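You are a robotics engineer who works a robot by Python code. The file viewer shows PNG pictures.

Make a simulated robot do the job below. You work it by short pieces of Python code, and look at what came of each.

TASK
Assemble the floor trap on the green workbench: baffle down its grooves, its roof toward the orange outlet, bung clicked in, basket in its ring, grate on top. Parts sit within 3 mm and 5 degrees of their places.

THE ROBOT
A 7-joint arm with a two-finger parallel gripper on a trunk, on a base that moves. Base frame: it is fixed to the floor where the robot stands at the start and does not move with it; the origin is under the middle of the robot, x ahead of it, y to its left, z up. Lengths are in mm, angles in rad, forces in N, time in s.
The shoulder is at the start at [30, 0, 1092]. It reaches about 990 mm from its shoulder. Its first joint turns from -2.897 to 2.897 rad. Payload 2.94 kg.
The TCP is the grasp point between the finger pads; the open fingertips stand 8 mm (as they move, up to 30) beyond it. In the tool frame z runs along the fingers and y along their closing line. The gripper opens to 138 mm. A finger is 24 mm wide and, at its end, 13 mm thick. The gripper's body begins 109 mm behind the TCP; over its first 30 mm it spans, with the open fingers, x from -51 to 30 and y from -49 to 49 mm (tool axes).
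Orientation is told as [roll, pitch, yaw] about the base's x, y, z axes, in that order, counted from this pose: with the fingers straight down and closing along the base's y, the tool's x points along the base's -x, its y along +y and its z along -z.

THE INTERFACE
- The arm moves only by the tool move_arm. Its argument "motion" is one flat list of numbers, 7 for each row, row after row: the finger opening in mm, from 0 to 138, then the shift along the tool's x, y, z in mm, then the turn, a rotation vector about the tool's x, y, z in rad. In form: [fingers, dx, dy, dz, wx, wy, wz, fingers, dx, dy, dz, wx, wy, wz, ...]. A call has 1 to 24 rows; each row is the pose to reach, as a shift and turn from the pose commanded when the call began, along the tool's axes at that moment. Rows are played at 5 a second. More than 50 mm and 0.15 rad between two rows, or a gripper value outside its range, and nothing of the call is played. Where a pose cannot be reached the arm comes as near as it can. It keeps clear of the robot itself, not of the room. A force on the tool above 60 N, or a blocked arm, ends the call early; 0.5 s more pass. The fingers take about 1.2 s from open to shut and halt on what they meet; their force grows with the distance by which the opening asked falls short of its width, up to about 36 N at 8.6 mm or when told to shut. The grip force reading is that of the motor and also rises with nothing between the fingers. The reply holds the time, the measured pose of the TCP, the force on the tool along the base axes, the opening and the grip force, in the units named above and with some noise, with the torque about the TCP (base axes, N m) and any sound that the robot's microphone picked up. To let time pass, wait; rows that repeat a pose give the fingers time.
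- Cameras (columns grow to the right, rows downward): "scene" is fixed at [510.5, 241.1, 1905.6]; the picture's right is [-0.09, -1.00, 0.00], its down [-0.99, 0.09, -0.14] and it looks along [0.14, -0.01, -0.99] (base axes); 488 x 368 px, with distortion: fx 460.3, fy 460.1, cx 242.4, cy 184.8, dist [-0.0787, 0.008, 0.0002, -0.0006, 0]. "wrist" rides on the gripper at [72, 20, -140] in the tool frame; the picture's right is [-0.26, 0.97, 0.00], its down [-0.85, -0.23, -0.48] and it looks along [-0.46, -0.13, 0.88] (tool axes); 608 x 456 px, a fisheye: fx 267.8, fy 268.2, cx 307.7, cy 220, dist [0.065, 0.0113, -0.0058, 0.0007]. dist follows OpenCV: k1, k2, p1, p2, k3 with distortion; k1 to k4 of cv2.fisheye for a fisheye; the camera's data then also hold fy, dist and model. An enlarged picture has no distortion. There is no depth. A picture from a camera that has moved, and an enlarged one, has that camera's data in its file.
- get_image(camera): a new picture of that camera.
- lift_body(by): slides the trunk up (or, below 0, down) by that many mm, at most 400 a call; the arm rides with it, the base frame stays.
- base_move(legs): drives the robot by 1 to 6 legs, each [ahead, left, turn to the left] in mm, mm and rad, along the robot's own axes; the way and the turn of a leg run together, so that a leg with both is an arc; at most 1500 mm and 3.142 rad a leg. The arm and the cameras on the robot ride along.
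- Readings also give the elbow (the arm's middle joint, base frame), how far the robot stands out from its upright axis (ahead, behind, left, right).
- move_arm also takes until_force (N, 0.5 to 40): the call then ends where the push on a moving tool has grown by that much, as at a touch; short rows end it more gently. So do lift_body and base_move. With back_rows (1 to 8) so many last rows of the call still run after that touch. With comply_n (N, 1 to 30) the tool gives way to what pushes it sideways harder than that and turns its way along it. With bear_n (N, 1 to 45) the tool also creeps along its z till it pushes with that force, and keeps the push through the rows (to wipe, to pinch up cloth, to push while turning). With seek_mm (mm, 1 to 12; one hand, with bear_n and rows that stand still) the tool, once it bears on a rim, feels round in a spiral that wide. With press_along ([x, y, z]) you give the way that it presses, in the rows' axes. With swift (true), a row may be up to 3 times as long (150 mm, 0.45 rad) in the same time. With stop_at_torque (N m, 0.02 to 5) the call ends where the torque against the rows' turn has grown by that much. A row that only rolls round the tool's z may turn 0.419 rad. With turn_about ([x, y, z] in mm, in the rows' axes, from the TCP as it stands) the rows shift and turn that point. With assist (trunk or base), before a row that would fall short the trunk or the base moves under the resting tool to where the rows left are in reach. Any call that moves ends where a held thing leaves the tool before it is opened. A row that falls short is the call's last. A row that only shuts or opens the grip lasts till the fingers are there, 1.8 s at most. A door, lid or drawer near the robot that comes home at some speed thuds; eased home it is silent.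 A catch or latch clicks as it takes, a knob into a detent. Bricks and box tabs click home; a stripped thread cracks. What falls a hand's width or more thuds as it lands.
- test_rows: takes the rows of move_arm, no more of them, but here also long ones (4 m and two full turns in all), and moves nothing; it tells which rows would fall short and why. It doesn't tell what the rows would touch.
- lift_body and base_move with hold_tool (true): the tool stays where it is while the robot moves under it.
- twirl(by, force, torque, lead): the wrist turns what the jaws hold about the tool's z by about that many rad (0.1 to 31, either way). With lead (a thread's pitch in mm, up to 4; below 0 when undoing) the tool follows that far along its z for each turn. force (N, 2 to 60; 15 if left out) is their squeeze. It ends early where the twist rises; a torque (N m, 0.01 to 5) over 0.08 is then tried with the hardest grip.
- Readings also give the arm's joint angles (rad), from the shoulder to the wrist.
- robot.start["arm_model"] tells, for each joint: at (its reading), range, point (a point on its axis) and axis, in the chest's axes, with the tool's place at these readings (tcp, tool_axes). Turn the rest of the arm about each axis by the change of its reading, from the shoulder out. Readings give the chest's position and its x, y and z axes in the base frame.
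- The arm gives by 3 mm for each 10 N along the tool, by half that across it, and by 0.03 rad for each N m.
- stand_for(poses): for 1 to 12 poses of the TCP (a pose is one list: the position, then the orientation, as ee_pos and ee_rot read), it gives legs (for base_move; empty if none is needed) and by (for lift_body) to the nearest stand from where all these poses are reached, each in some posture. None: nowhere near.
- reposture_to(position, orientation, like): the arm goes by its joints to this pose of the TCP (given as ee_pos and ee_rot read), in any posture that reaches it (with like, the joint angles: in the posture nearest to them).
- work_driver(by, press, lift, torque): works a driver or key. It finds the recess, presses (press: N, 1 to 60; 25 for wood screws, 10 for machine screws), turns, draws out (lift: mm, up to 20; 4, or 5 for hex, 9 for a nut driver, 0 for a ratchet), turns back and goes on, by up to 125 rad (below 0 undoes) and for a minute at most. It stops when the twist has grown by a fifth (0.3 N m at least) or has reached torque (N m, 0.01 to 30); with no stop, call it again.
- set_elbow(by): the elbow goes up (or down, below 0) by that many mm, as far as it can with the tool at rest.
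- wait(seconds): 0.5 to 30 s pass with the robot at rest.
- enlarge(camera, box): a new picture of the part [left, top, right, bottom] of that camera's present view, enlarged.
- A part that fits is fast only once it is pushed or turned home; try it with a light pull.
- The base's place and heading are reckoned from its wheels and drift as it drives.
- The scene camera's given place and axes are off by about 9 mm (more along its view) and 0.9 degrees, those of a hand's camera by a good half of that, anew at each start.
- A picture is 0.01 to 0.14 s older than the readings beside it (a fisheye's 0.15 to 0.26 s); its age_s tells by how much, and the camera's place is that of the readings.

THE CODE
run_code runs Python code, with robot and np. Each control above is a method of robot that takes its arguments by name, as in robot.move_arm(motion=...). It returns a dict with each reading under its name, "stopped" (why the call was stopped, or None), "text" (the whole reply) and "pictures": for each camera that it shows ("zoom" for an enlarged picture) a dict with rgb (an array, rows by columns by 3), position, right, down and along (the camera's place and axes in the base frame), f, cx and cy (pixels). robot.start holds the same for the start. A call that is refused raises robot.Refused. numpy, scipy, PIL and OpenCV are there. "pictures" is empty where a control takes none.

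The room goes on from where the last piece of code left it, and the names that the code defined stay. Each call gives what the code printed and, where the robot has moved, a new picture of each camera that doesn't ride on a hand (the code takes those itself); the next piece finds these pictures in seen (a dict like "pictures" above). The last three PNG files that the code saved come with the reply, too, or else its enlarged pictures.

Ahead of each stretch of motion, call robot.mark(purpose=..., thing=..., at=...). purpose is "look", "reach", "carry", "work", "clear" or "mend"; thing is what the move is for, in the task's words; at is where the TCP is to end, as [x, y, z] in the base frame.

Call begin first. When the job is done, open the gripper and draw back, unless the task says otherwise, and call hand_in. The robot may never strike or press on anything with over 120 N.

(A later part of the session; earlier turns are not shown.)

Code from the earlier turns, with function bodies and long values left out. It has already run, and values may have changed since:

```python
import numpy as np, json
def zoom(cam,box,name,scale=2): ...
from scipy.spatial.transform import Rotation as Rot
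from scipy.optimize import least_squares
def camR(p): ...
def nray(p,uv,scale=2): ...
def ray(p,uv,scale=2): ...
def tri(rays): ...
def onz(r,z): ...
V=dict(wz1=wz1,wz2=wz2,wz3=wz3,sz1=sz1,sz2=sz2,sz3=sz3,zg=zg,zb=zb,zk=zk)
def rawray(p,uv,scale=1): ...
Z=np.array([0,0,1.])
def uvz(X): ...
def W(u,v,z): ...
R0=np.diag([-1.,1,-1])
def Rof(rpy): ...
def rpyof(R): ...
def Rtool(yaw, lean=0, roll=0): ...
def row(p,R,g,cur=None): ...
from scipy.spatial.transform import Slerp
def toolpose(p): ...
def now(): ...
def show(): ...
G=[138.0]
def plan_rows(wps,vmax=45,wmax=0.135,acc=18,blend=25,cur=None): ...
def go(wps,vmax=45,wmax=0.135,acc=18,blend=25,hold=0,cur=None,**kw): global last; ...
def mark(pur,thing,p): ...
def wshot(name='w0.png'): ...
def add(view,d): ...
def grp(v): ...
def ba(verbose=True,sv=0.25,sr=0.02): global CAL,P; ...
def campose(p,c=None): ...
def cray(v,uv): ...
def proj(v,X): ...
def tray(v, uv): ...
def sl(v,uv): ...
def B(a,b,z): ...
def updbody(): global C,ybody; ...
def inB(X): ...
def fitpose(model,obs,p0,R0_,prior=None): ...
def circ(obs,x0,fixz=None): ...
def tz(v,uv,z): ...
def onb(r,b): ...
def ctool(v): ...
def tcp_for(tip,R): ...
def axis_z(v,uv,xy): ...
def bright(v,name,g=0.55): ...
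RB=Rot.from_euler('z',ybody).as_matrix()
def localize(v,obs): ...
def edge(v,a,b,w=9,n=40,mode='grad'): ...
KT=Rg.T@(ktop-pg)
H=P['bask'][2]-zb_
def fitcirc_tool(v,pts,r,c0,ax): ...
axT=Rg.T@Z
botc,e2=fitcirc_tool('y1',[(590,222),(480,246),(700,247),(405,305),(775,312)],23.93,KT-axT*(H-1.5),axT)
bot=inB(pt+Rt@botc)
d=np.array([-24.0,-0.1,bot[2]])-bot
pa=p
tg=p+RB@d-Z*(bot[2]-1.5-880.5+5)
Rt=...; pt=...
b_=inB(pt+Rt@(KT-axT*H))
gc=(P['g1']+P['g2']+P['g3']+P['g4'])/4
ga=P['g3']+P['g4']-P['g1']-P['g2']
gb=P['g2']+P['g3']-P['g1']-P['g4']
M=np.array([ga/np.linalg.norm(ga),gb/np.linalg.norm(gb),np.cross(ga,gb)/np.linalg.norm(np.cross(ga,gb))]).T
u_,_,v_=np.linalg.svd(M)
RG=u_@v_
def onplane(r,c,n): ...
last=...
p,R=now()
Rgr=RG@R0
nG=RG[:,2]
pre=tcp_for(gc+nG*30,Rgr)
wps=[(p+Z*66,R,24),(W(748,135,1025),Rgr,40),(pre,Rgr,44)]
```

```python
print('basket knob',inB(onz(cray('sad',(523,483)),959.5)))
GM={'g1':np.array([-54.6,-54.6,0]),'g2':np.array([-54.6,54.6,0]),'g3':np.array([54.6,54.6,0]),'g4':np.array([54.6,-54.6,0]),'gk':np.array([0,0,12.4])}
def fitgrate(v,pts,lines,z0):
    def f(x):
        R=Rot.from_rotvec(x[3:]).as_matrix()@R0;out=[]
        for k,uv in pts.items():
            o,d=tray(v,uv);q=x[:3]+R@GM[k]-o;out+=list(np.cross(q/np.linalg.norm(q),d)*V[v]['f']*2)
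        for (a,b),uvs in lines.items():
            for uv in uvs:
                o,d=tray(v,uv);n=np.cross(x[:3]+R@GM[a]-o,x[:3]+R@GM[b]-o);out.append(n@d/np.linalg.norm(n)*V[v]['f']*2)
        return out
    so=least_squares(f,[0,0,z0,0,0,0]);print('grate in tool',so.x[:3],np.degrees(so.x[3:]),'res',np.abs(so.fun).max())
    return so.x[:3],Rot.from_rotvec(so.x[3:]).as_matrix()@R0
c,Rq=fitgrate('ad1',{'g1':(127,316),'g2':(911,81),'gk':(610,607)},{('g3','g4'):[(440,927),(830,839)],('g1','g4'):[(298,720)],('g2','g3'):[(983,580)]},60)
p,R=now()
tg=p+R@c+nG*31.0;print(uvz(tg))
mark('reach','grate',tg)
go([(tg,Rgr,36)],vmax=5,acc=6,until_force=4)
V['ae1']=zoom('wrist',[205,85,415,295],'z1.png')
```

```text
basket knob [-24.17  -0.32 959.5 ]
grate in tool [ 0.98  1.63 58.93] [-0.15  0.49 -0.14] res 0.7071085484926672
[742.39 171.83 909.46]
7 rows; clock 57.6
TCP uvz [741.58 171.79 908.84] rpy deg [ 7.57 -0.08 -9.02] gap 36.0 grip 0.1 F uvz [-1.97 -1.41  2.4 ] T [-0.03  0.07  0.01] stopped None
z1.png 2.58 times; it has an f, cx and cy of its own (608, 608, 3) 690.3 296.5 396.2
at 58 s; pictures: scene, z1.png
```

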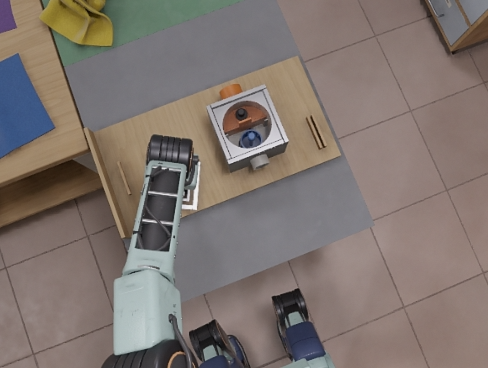

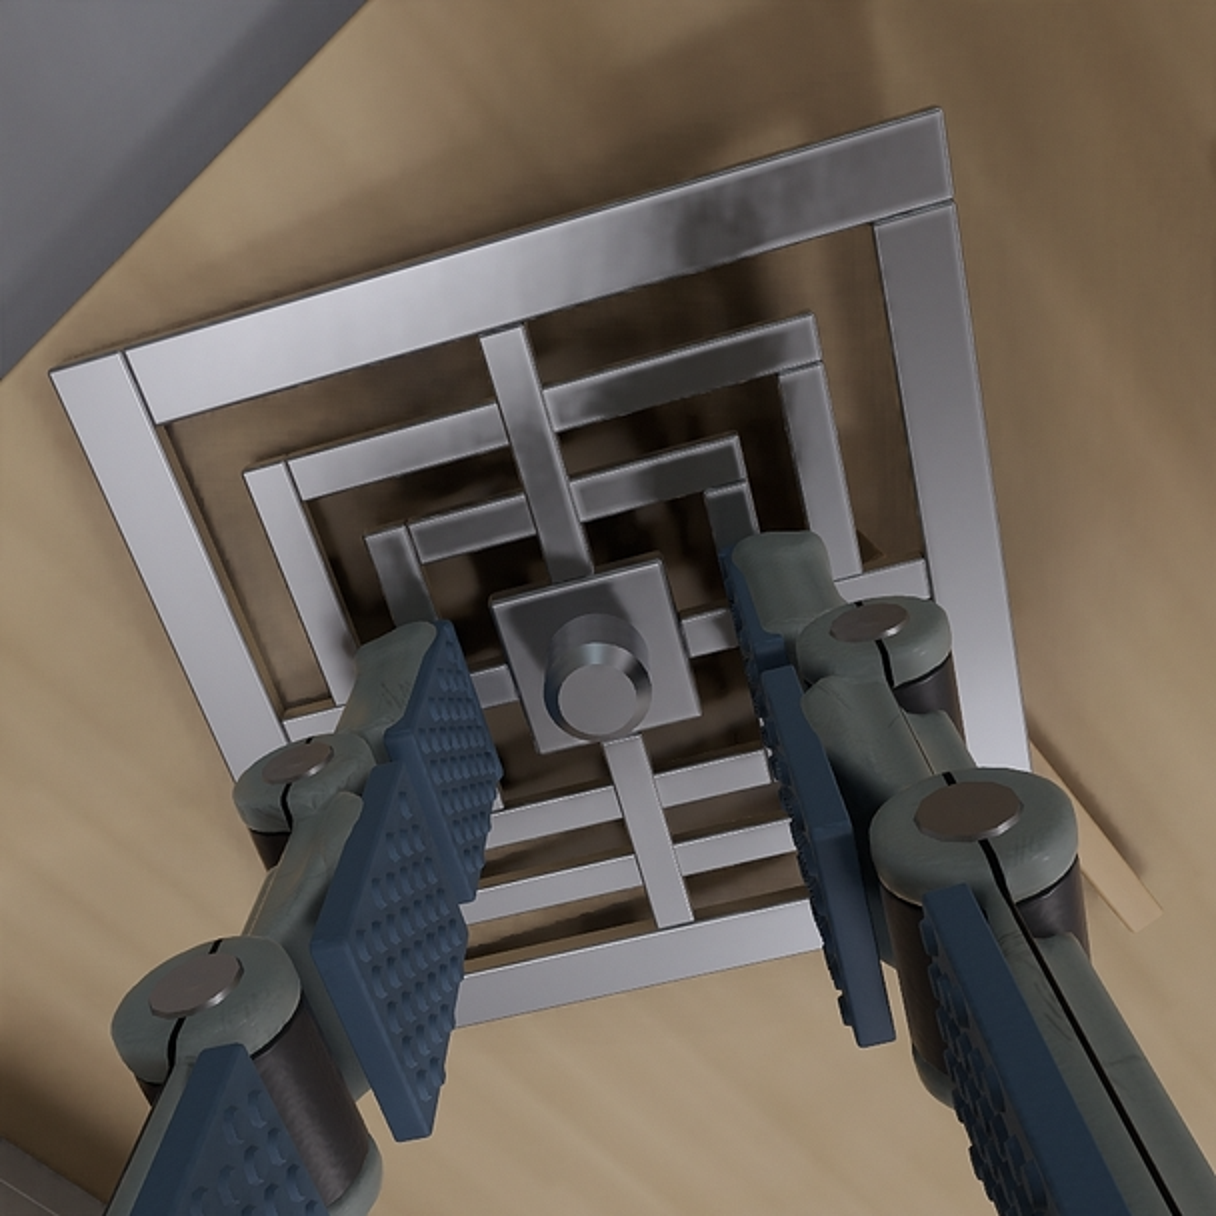

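```python
c,Rq=fitgrate('ae1',{'g1':(49,371),'g2':(942,107),'gk':(597,699)},{('g3','g4'):[(460,1025),(818,947)],('g1','g4'):[(232,775)],('g2','g3'):[(1026,730)]},31)
p,R=now();mark('reach','grate',p+nG*2)
last=robot.move_arm(motion=[32,0,0,-2.2,0,0,0, 0,0,0,-2.2,0,0,0]);G[0]=0;show()
V['af1']=zoom('wrist',[205,85,415,295],'z1.png')
```

```text
grate in tool [-0.33 -0.54 31.62] [-0.05  0.34 -0.07] res 0.5411487785596026
TCP uvz [741.16 172.57 911.45] rpy deg [ 7.43  0.15 -9.03] gap 14.2 grip 35.9 F uvz [ 0.67 -0.19  0.  ] T [-0.02  0.02 -0.01] stopped None
z1.png 2.58 times; it has an f, cx and cy of its own (608, 608, 3) 690.3 296.5 396.2
at 59 s; pictures: scene, z1.png
```

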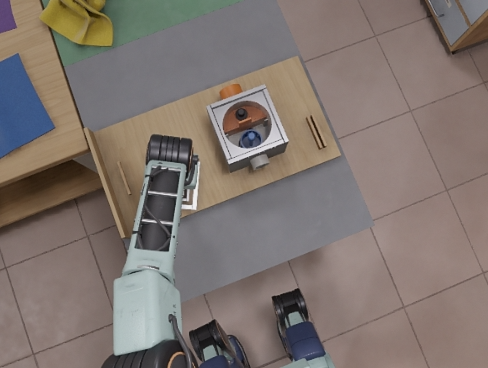

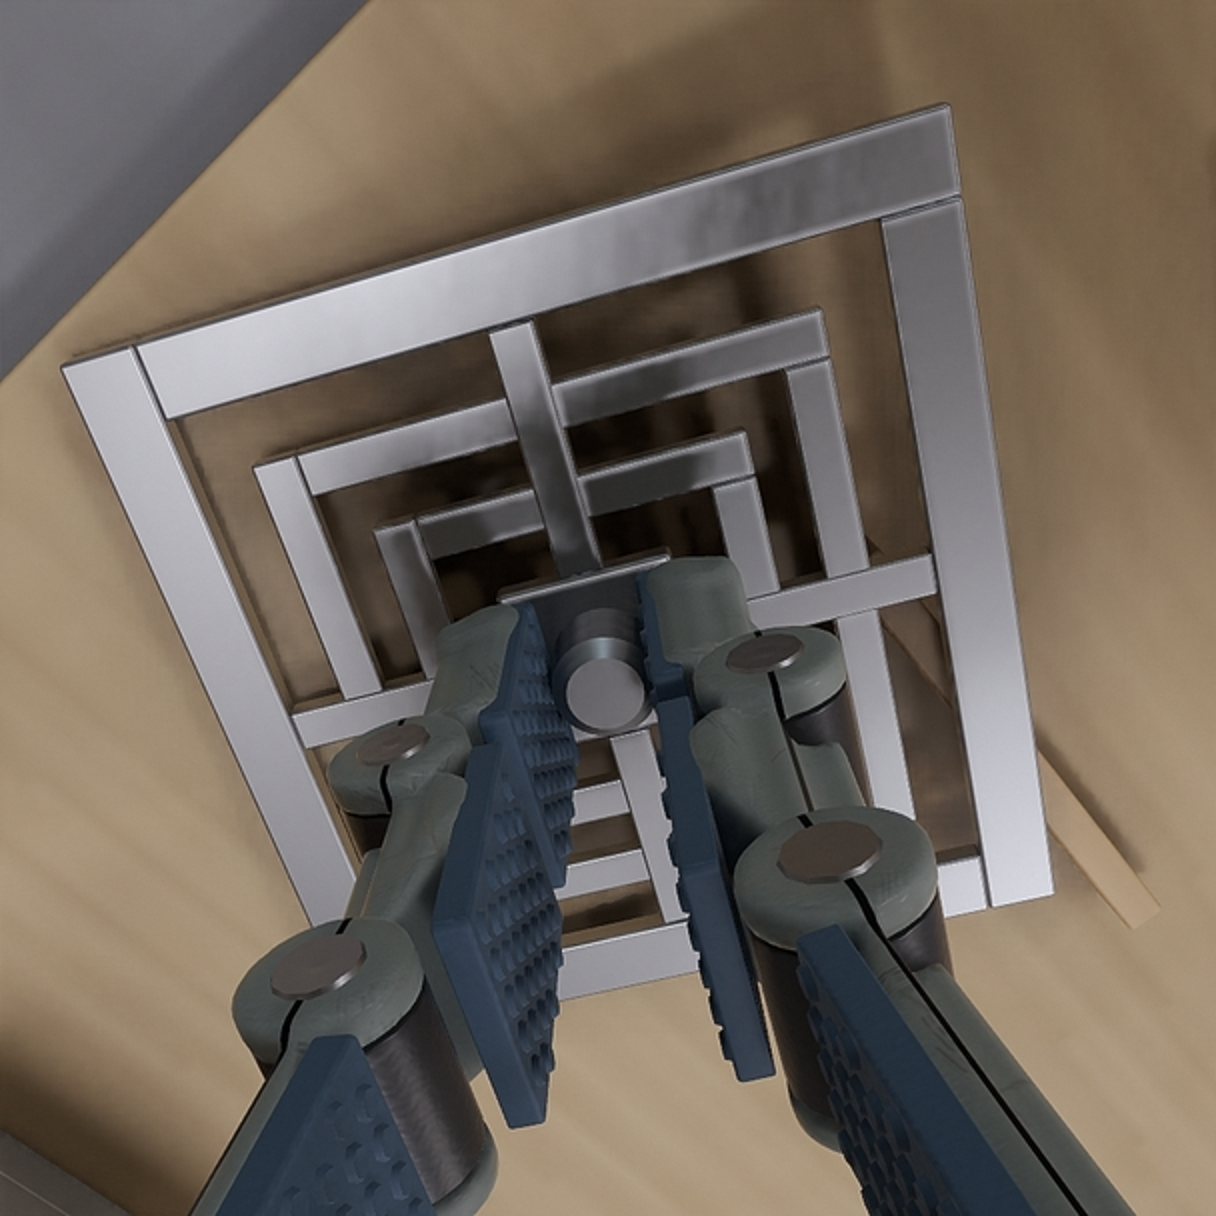

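```python
c,Rq=fitgrate('af1',{'g1':(60,366),'g2':(950,103),'g3':(1054,895),'gk':(605,693)},{('g3','g4'):[(565,1000),(695,973)],('g1','g4'):[(309,920)]},31)
p,R=now()
Rf=RB@Rq.T
hov=B(0,0,990)-Rf@c;print(uvz(hov),np.degrees(rpyof(Rf)))
Rm=Slerp([0,1],Rot.from_matrix([R,Rf]))(0.6).as_matrix()
wps=[(p+Z*28,R,0),(W(750,150,1040),Rm,0),(hov+W(-2,8,19),Rf,0),(hov,Rf,0)]
mark('carry','grate',hov)
go(wps,acc=10,vmax=34,blend=16)
V['ag1']=zoom('wrist',[205,85,415,295],'z1.png')
V['ag2']=zoom('wrist',[175,60,435,320],'z2.png')
```

```text
grate in tool [-0.29  0.54 32.42] [-0.2  -0.07 -0.04] res 0.8514536838340152
[ 788.14  -17.76 1022.43] [-0.2   0.07 16.21]
13 rows; clock 61.7
TCP uvz [ 788.71  -19.08 1021.78] rpy deg [-0.11 -0.04 16.16] gap 14.2 grip 35.9 F uvz [ 0.27 -0.5  -2.7 ] T [0.   0.04 0.03] stopped None
z1.png 2.58 times; it has an f, cx and cy of its own (608, 608, 3) 690.3 296.5 396.2
z2.png 1.97 times; it has an f, cx and cy of its own (608, 608, 3) 526.6 311.0 381.7
at 62 s; pictures: scene, z1.png, z2.png
```

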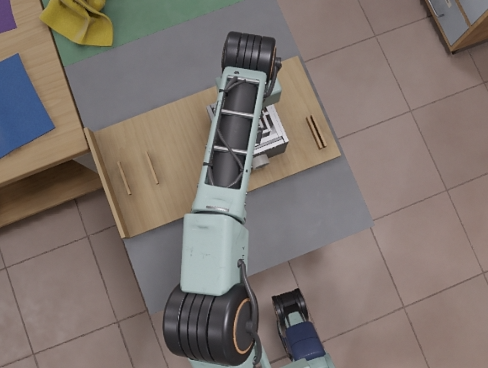

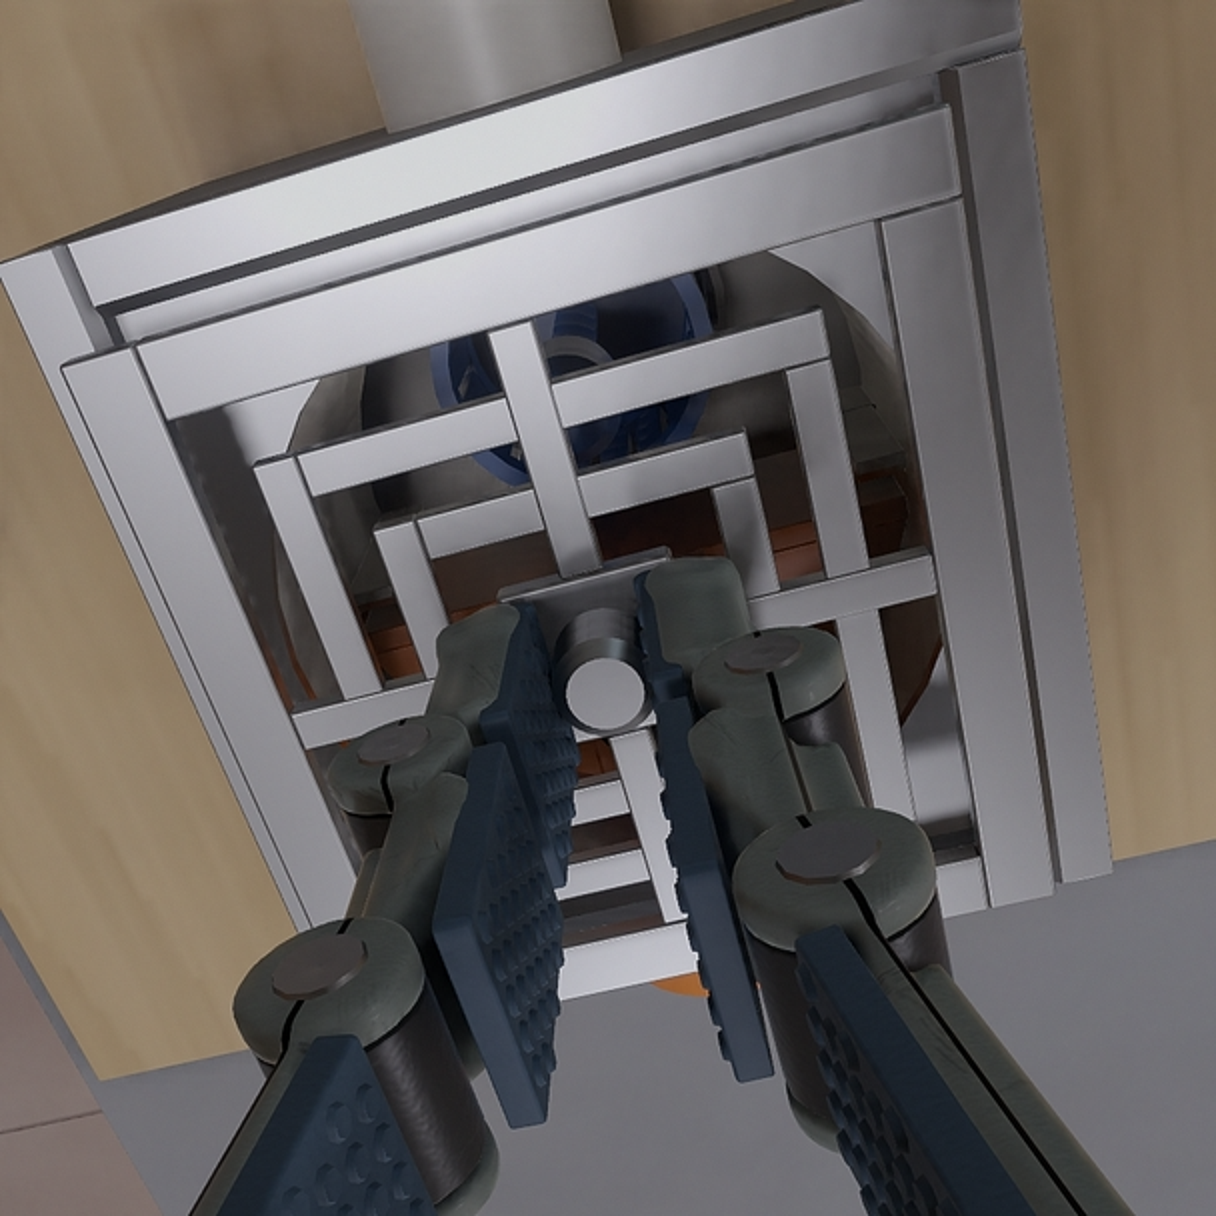

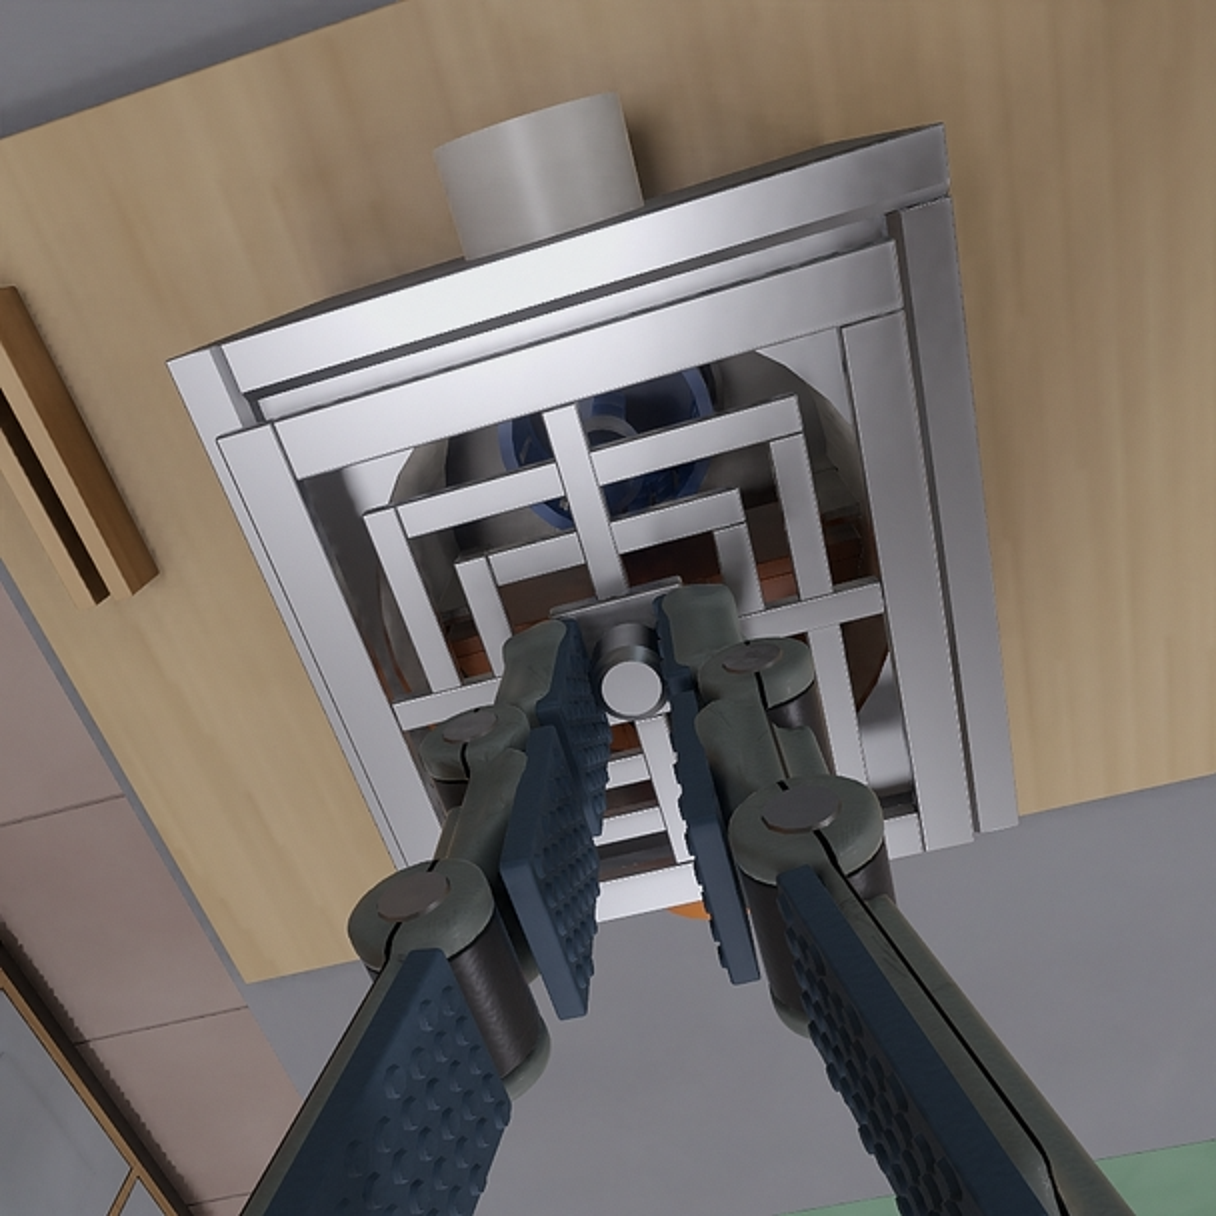

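```python
pt,Rt=localize('ag2',[('ag2','body_t_nr',(165,361)),('ag2','body_t_nl',(944,123)),('ag2','body_t_fl',(1018,826)),('ag1','body_t_fl',(1114,873))])
gcb=inB(pt+Rt@c);rv=Rot.from_matrix(RB.T@Rt@Rq).as_rotvec();print(gcb,np.degrees(rv))
d=-gcb;d[2]=0;assert np.linalg.norm(d)<4
p,R=now()
Rn=Rot.from_rotvec(-RB@rv).as_matrix()@R
tg=p+RB@d-Z*(gcb[2]-966.5)
mark('carry','grate',tg+Z*5)
go([(p+RB@d-Z*6,Rn,0),(tg,Rn,0)],vmax=3.5,acc=5,blend=0,until_force=7)
print(last['text'])
V['ah1']=zoom('wrist',[175,60,435,320],'z1.png')
```

```text
loc: shift [ 0.57 -0.48  0.03] [-0.01  0.01  0.05] res 0.8621455027349113
[  1.19  -1.76 989.39] [ 0.08 -0.1   0.  ]
7 rows; clock 63.8
TCP uvz [ 787.75  -16.71 1004.89] rpy deg [-0.19 -0.02 16.03] gap 14.2 grip 36.0 F uvz [ 0.85  0.79 -0.4 ] T [ 0.01 -0.02  0.03] stopped stopped in row 7: the force on the tool changed by as much as was asked; the commanded pose now lies on the row's line, as far along as the tool got
clock: 63.8
ee_pos: [762.5, 202.6, 1003.5]
ee_rot: [-0.004, -0.001, 0.28]
ft_force: [0.6, 1.0, -0.4]
ft_torque: [0.02, -0.02, 0.03]
finger_gap: 14.2
grip_force: 36.0
joint angles: [-0.082, 0.754, -0.648, 1.216, 0.44, 1.306, -0.545]
elbow: [423.8, 279.4, 1336.6]
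joints allow a turn about the tool's z of: [3.84, -2.793]
trunk travel left (down, up): [-313.0, 141.0]
robot x, y, heading: [136.7, 196.7, 0.284]
stands out: [652.0, 283.0, 283.0, 283.0]
chest position: [138.8, 195.8, 1092.0]
chest axes: [[0.9603, 0.2789, 0.0], [-0.2789, 0.9603, 0.0], [0.0, 0.0, 1.0]]
stopped in row 7: the force on the tool changed by as much as was asked; the commanded pose now lies on the row's line, as far along as the tool got
z1.png 1.97 times; it has an f, cx and cy of its own (608, 608, 3) 526.6 311.0 381.7
at 64 s; pictures: scene, z1.png
```

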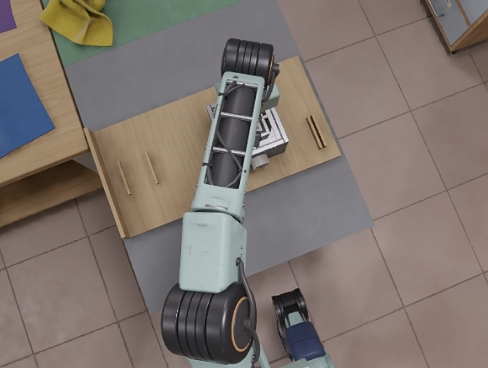

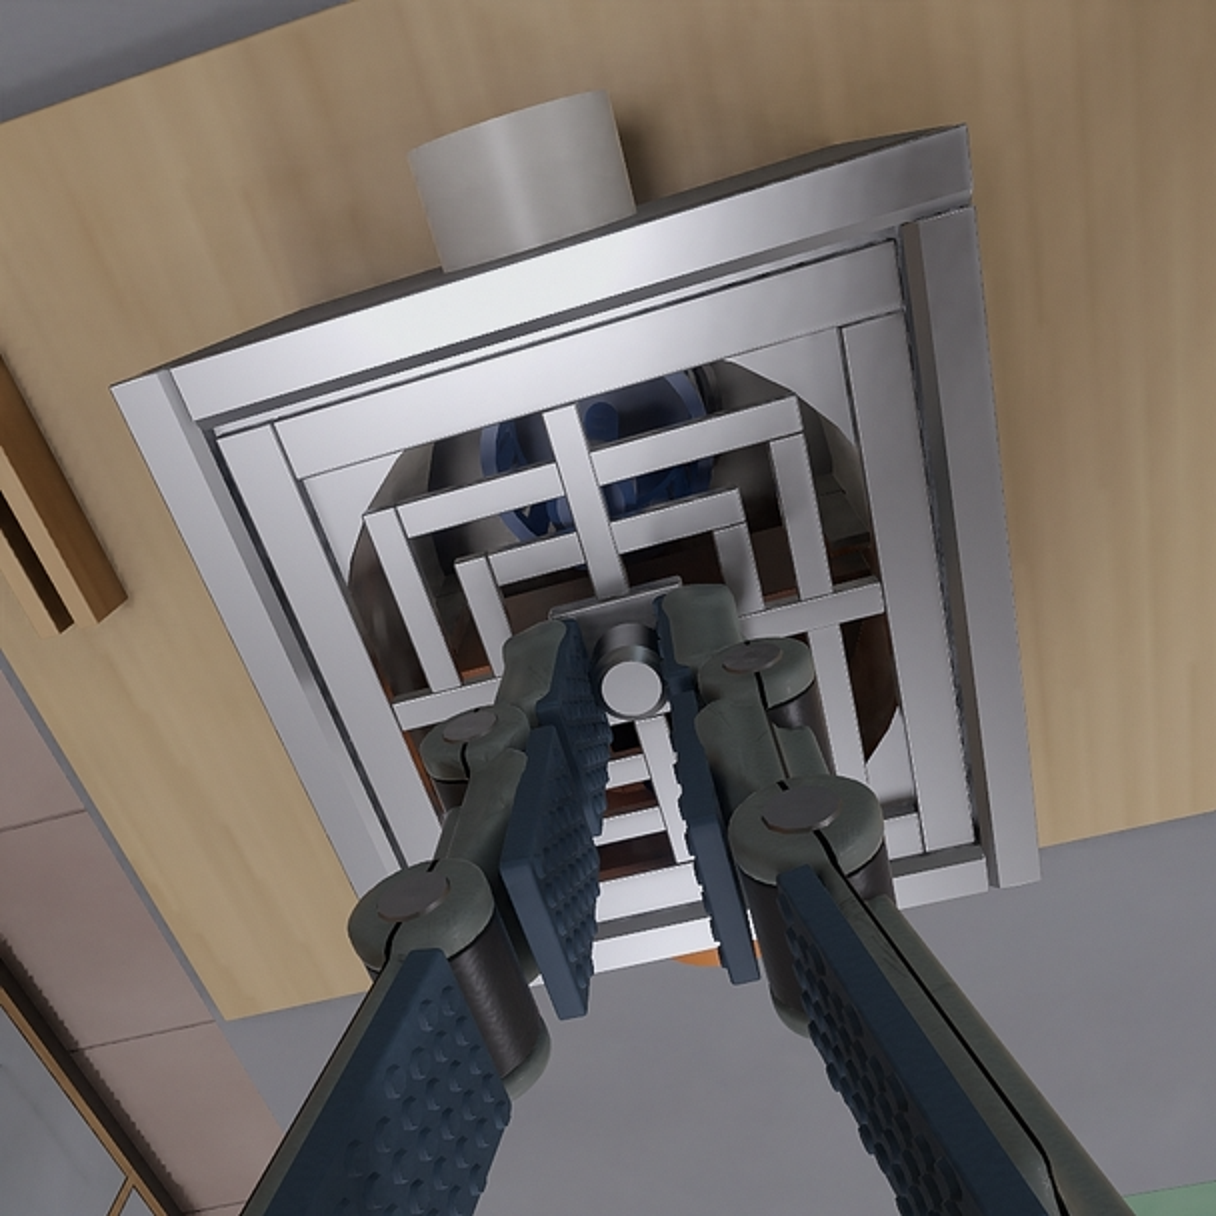

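```python
pt,Rt=localize('ah1',[('ah1','body_t_nr',(109,387)),('ah1','body_t_nl',(967,125)),('ah1','body_t_fl',(1041,881))])
gcb=inB(pt+Rt@c);print(gcb,np.degrees(Rot.from_matrix(RB.T@Rt@Rq).as_rotvec()))
assert gcb[2]<973 and np.abs(gcb[:2]).max()<1.6
p,R=now();end=W(700,140,1110)
mark('clear','grate',end)
last=robot.move_arm(motion=[30,0,0,0,0,0,0]);G[0]=30;show()
go([(p+Z*55,R,45),(end,R,90)],acc=12,vmax=40,blend=20)
V['fin']=zoom('scene',[200,82,295,165],'z1.png')
wf=wshot()
```

```text
loc: shift [ 0.91 -1.04 -1.83] [-0.   -0.01  0.1 ] res 1.1411066637137748
[  0.58   0.   970.63] [ 0.   -0.1  -0.08]
TCP uvz [ 787.75  -16.7  1004.89] rpy deg [-0.19 -0.02 16.04] gap 30.0 grip 0.0 F uvz [ 0.04 -0.95  0.  ] T [-0.   -0.01 -0.04] stopped None
10 rows; clock 66.7
TCP uvz [ 700.29  138.37 1110.69] rpy deg [-0.33 -0.14 16.08] gap 88.3 grip 0.1 F uvz [0.26 0.55 0.1 ] T [-0.02 -0.02  0.01] stopped None
z1.png 4.45 times; it has an f, cx and cy of its own (372, 488, 3) 2049.4 220.9 460.4
at 67 s; pictures: scene, z1.png, w0.png
```

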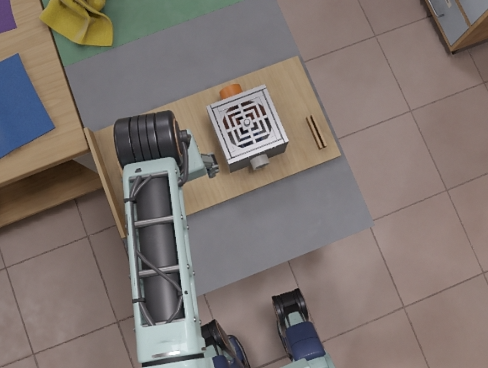

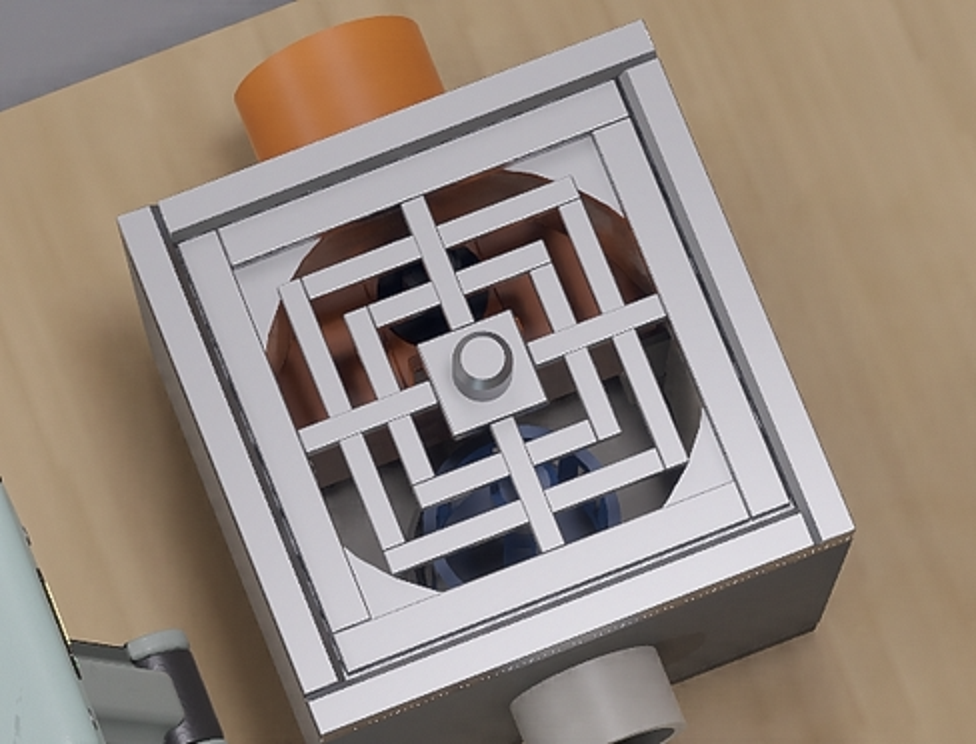

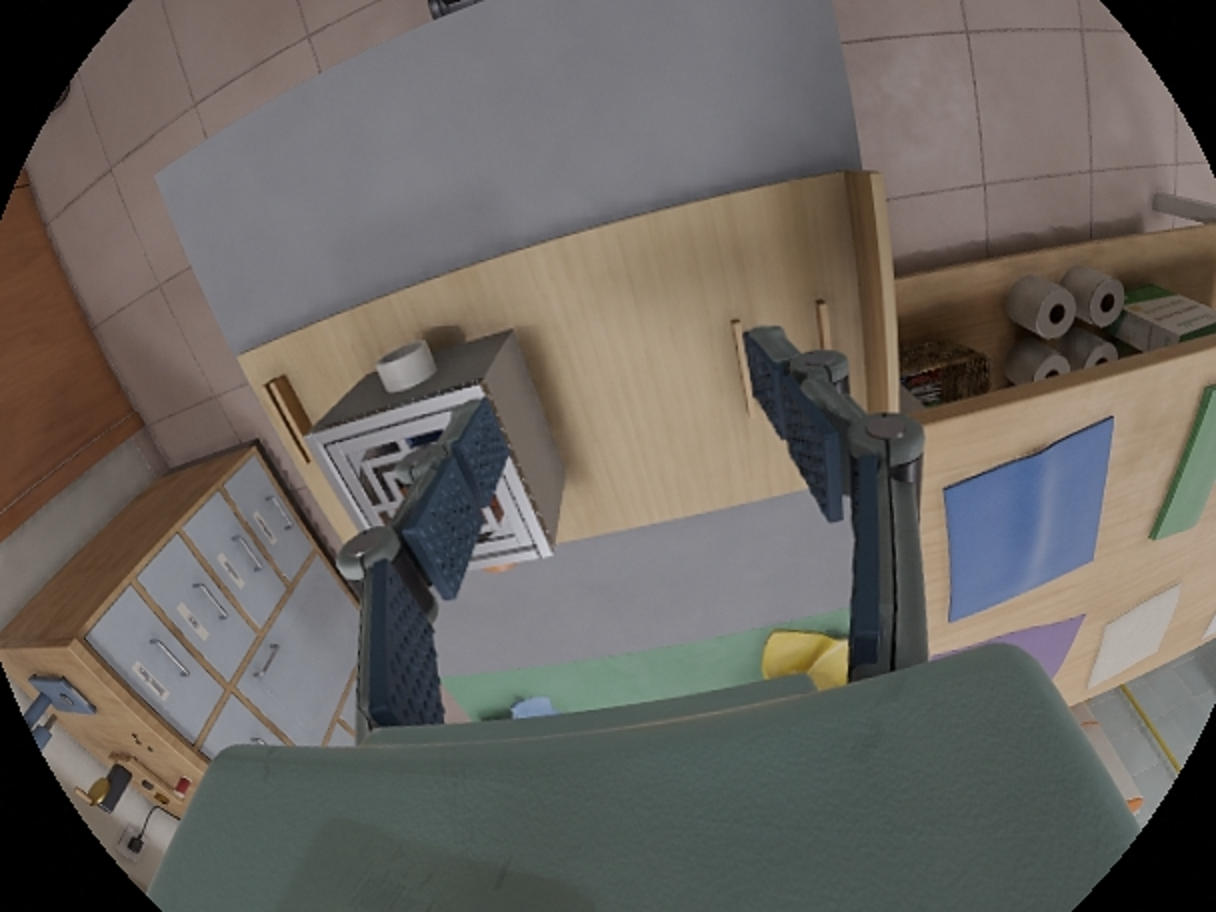

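Request:
hand_in()

```text
Handed in.
```

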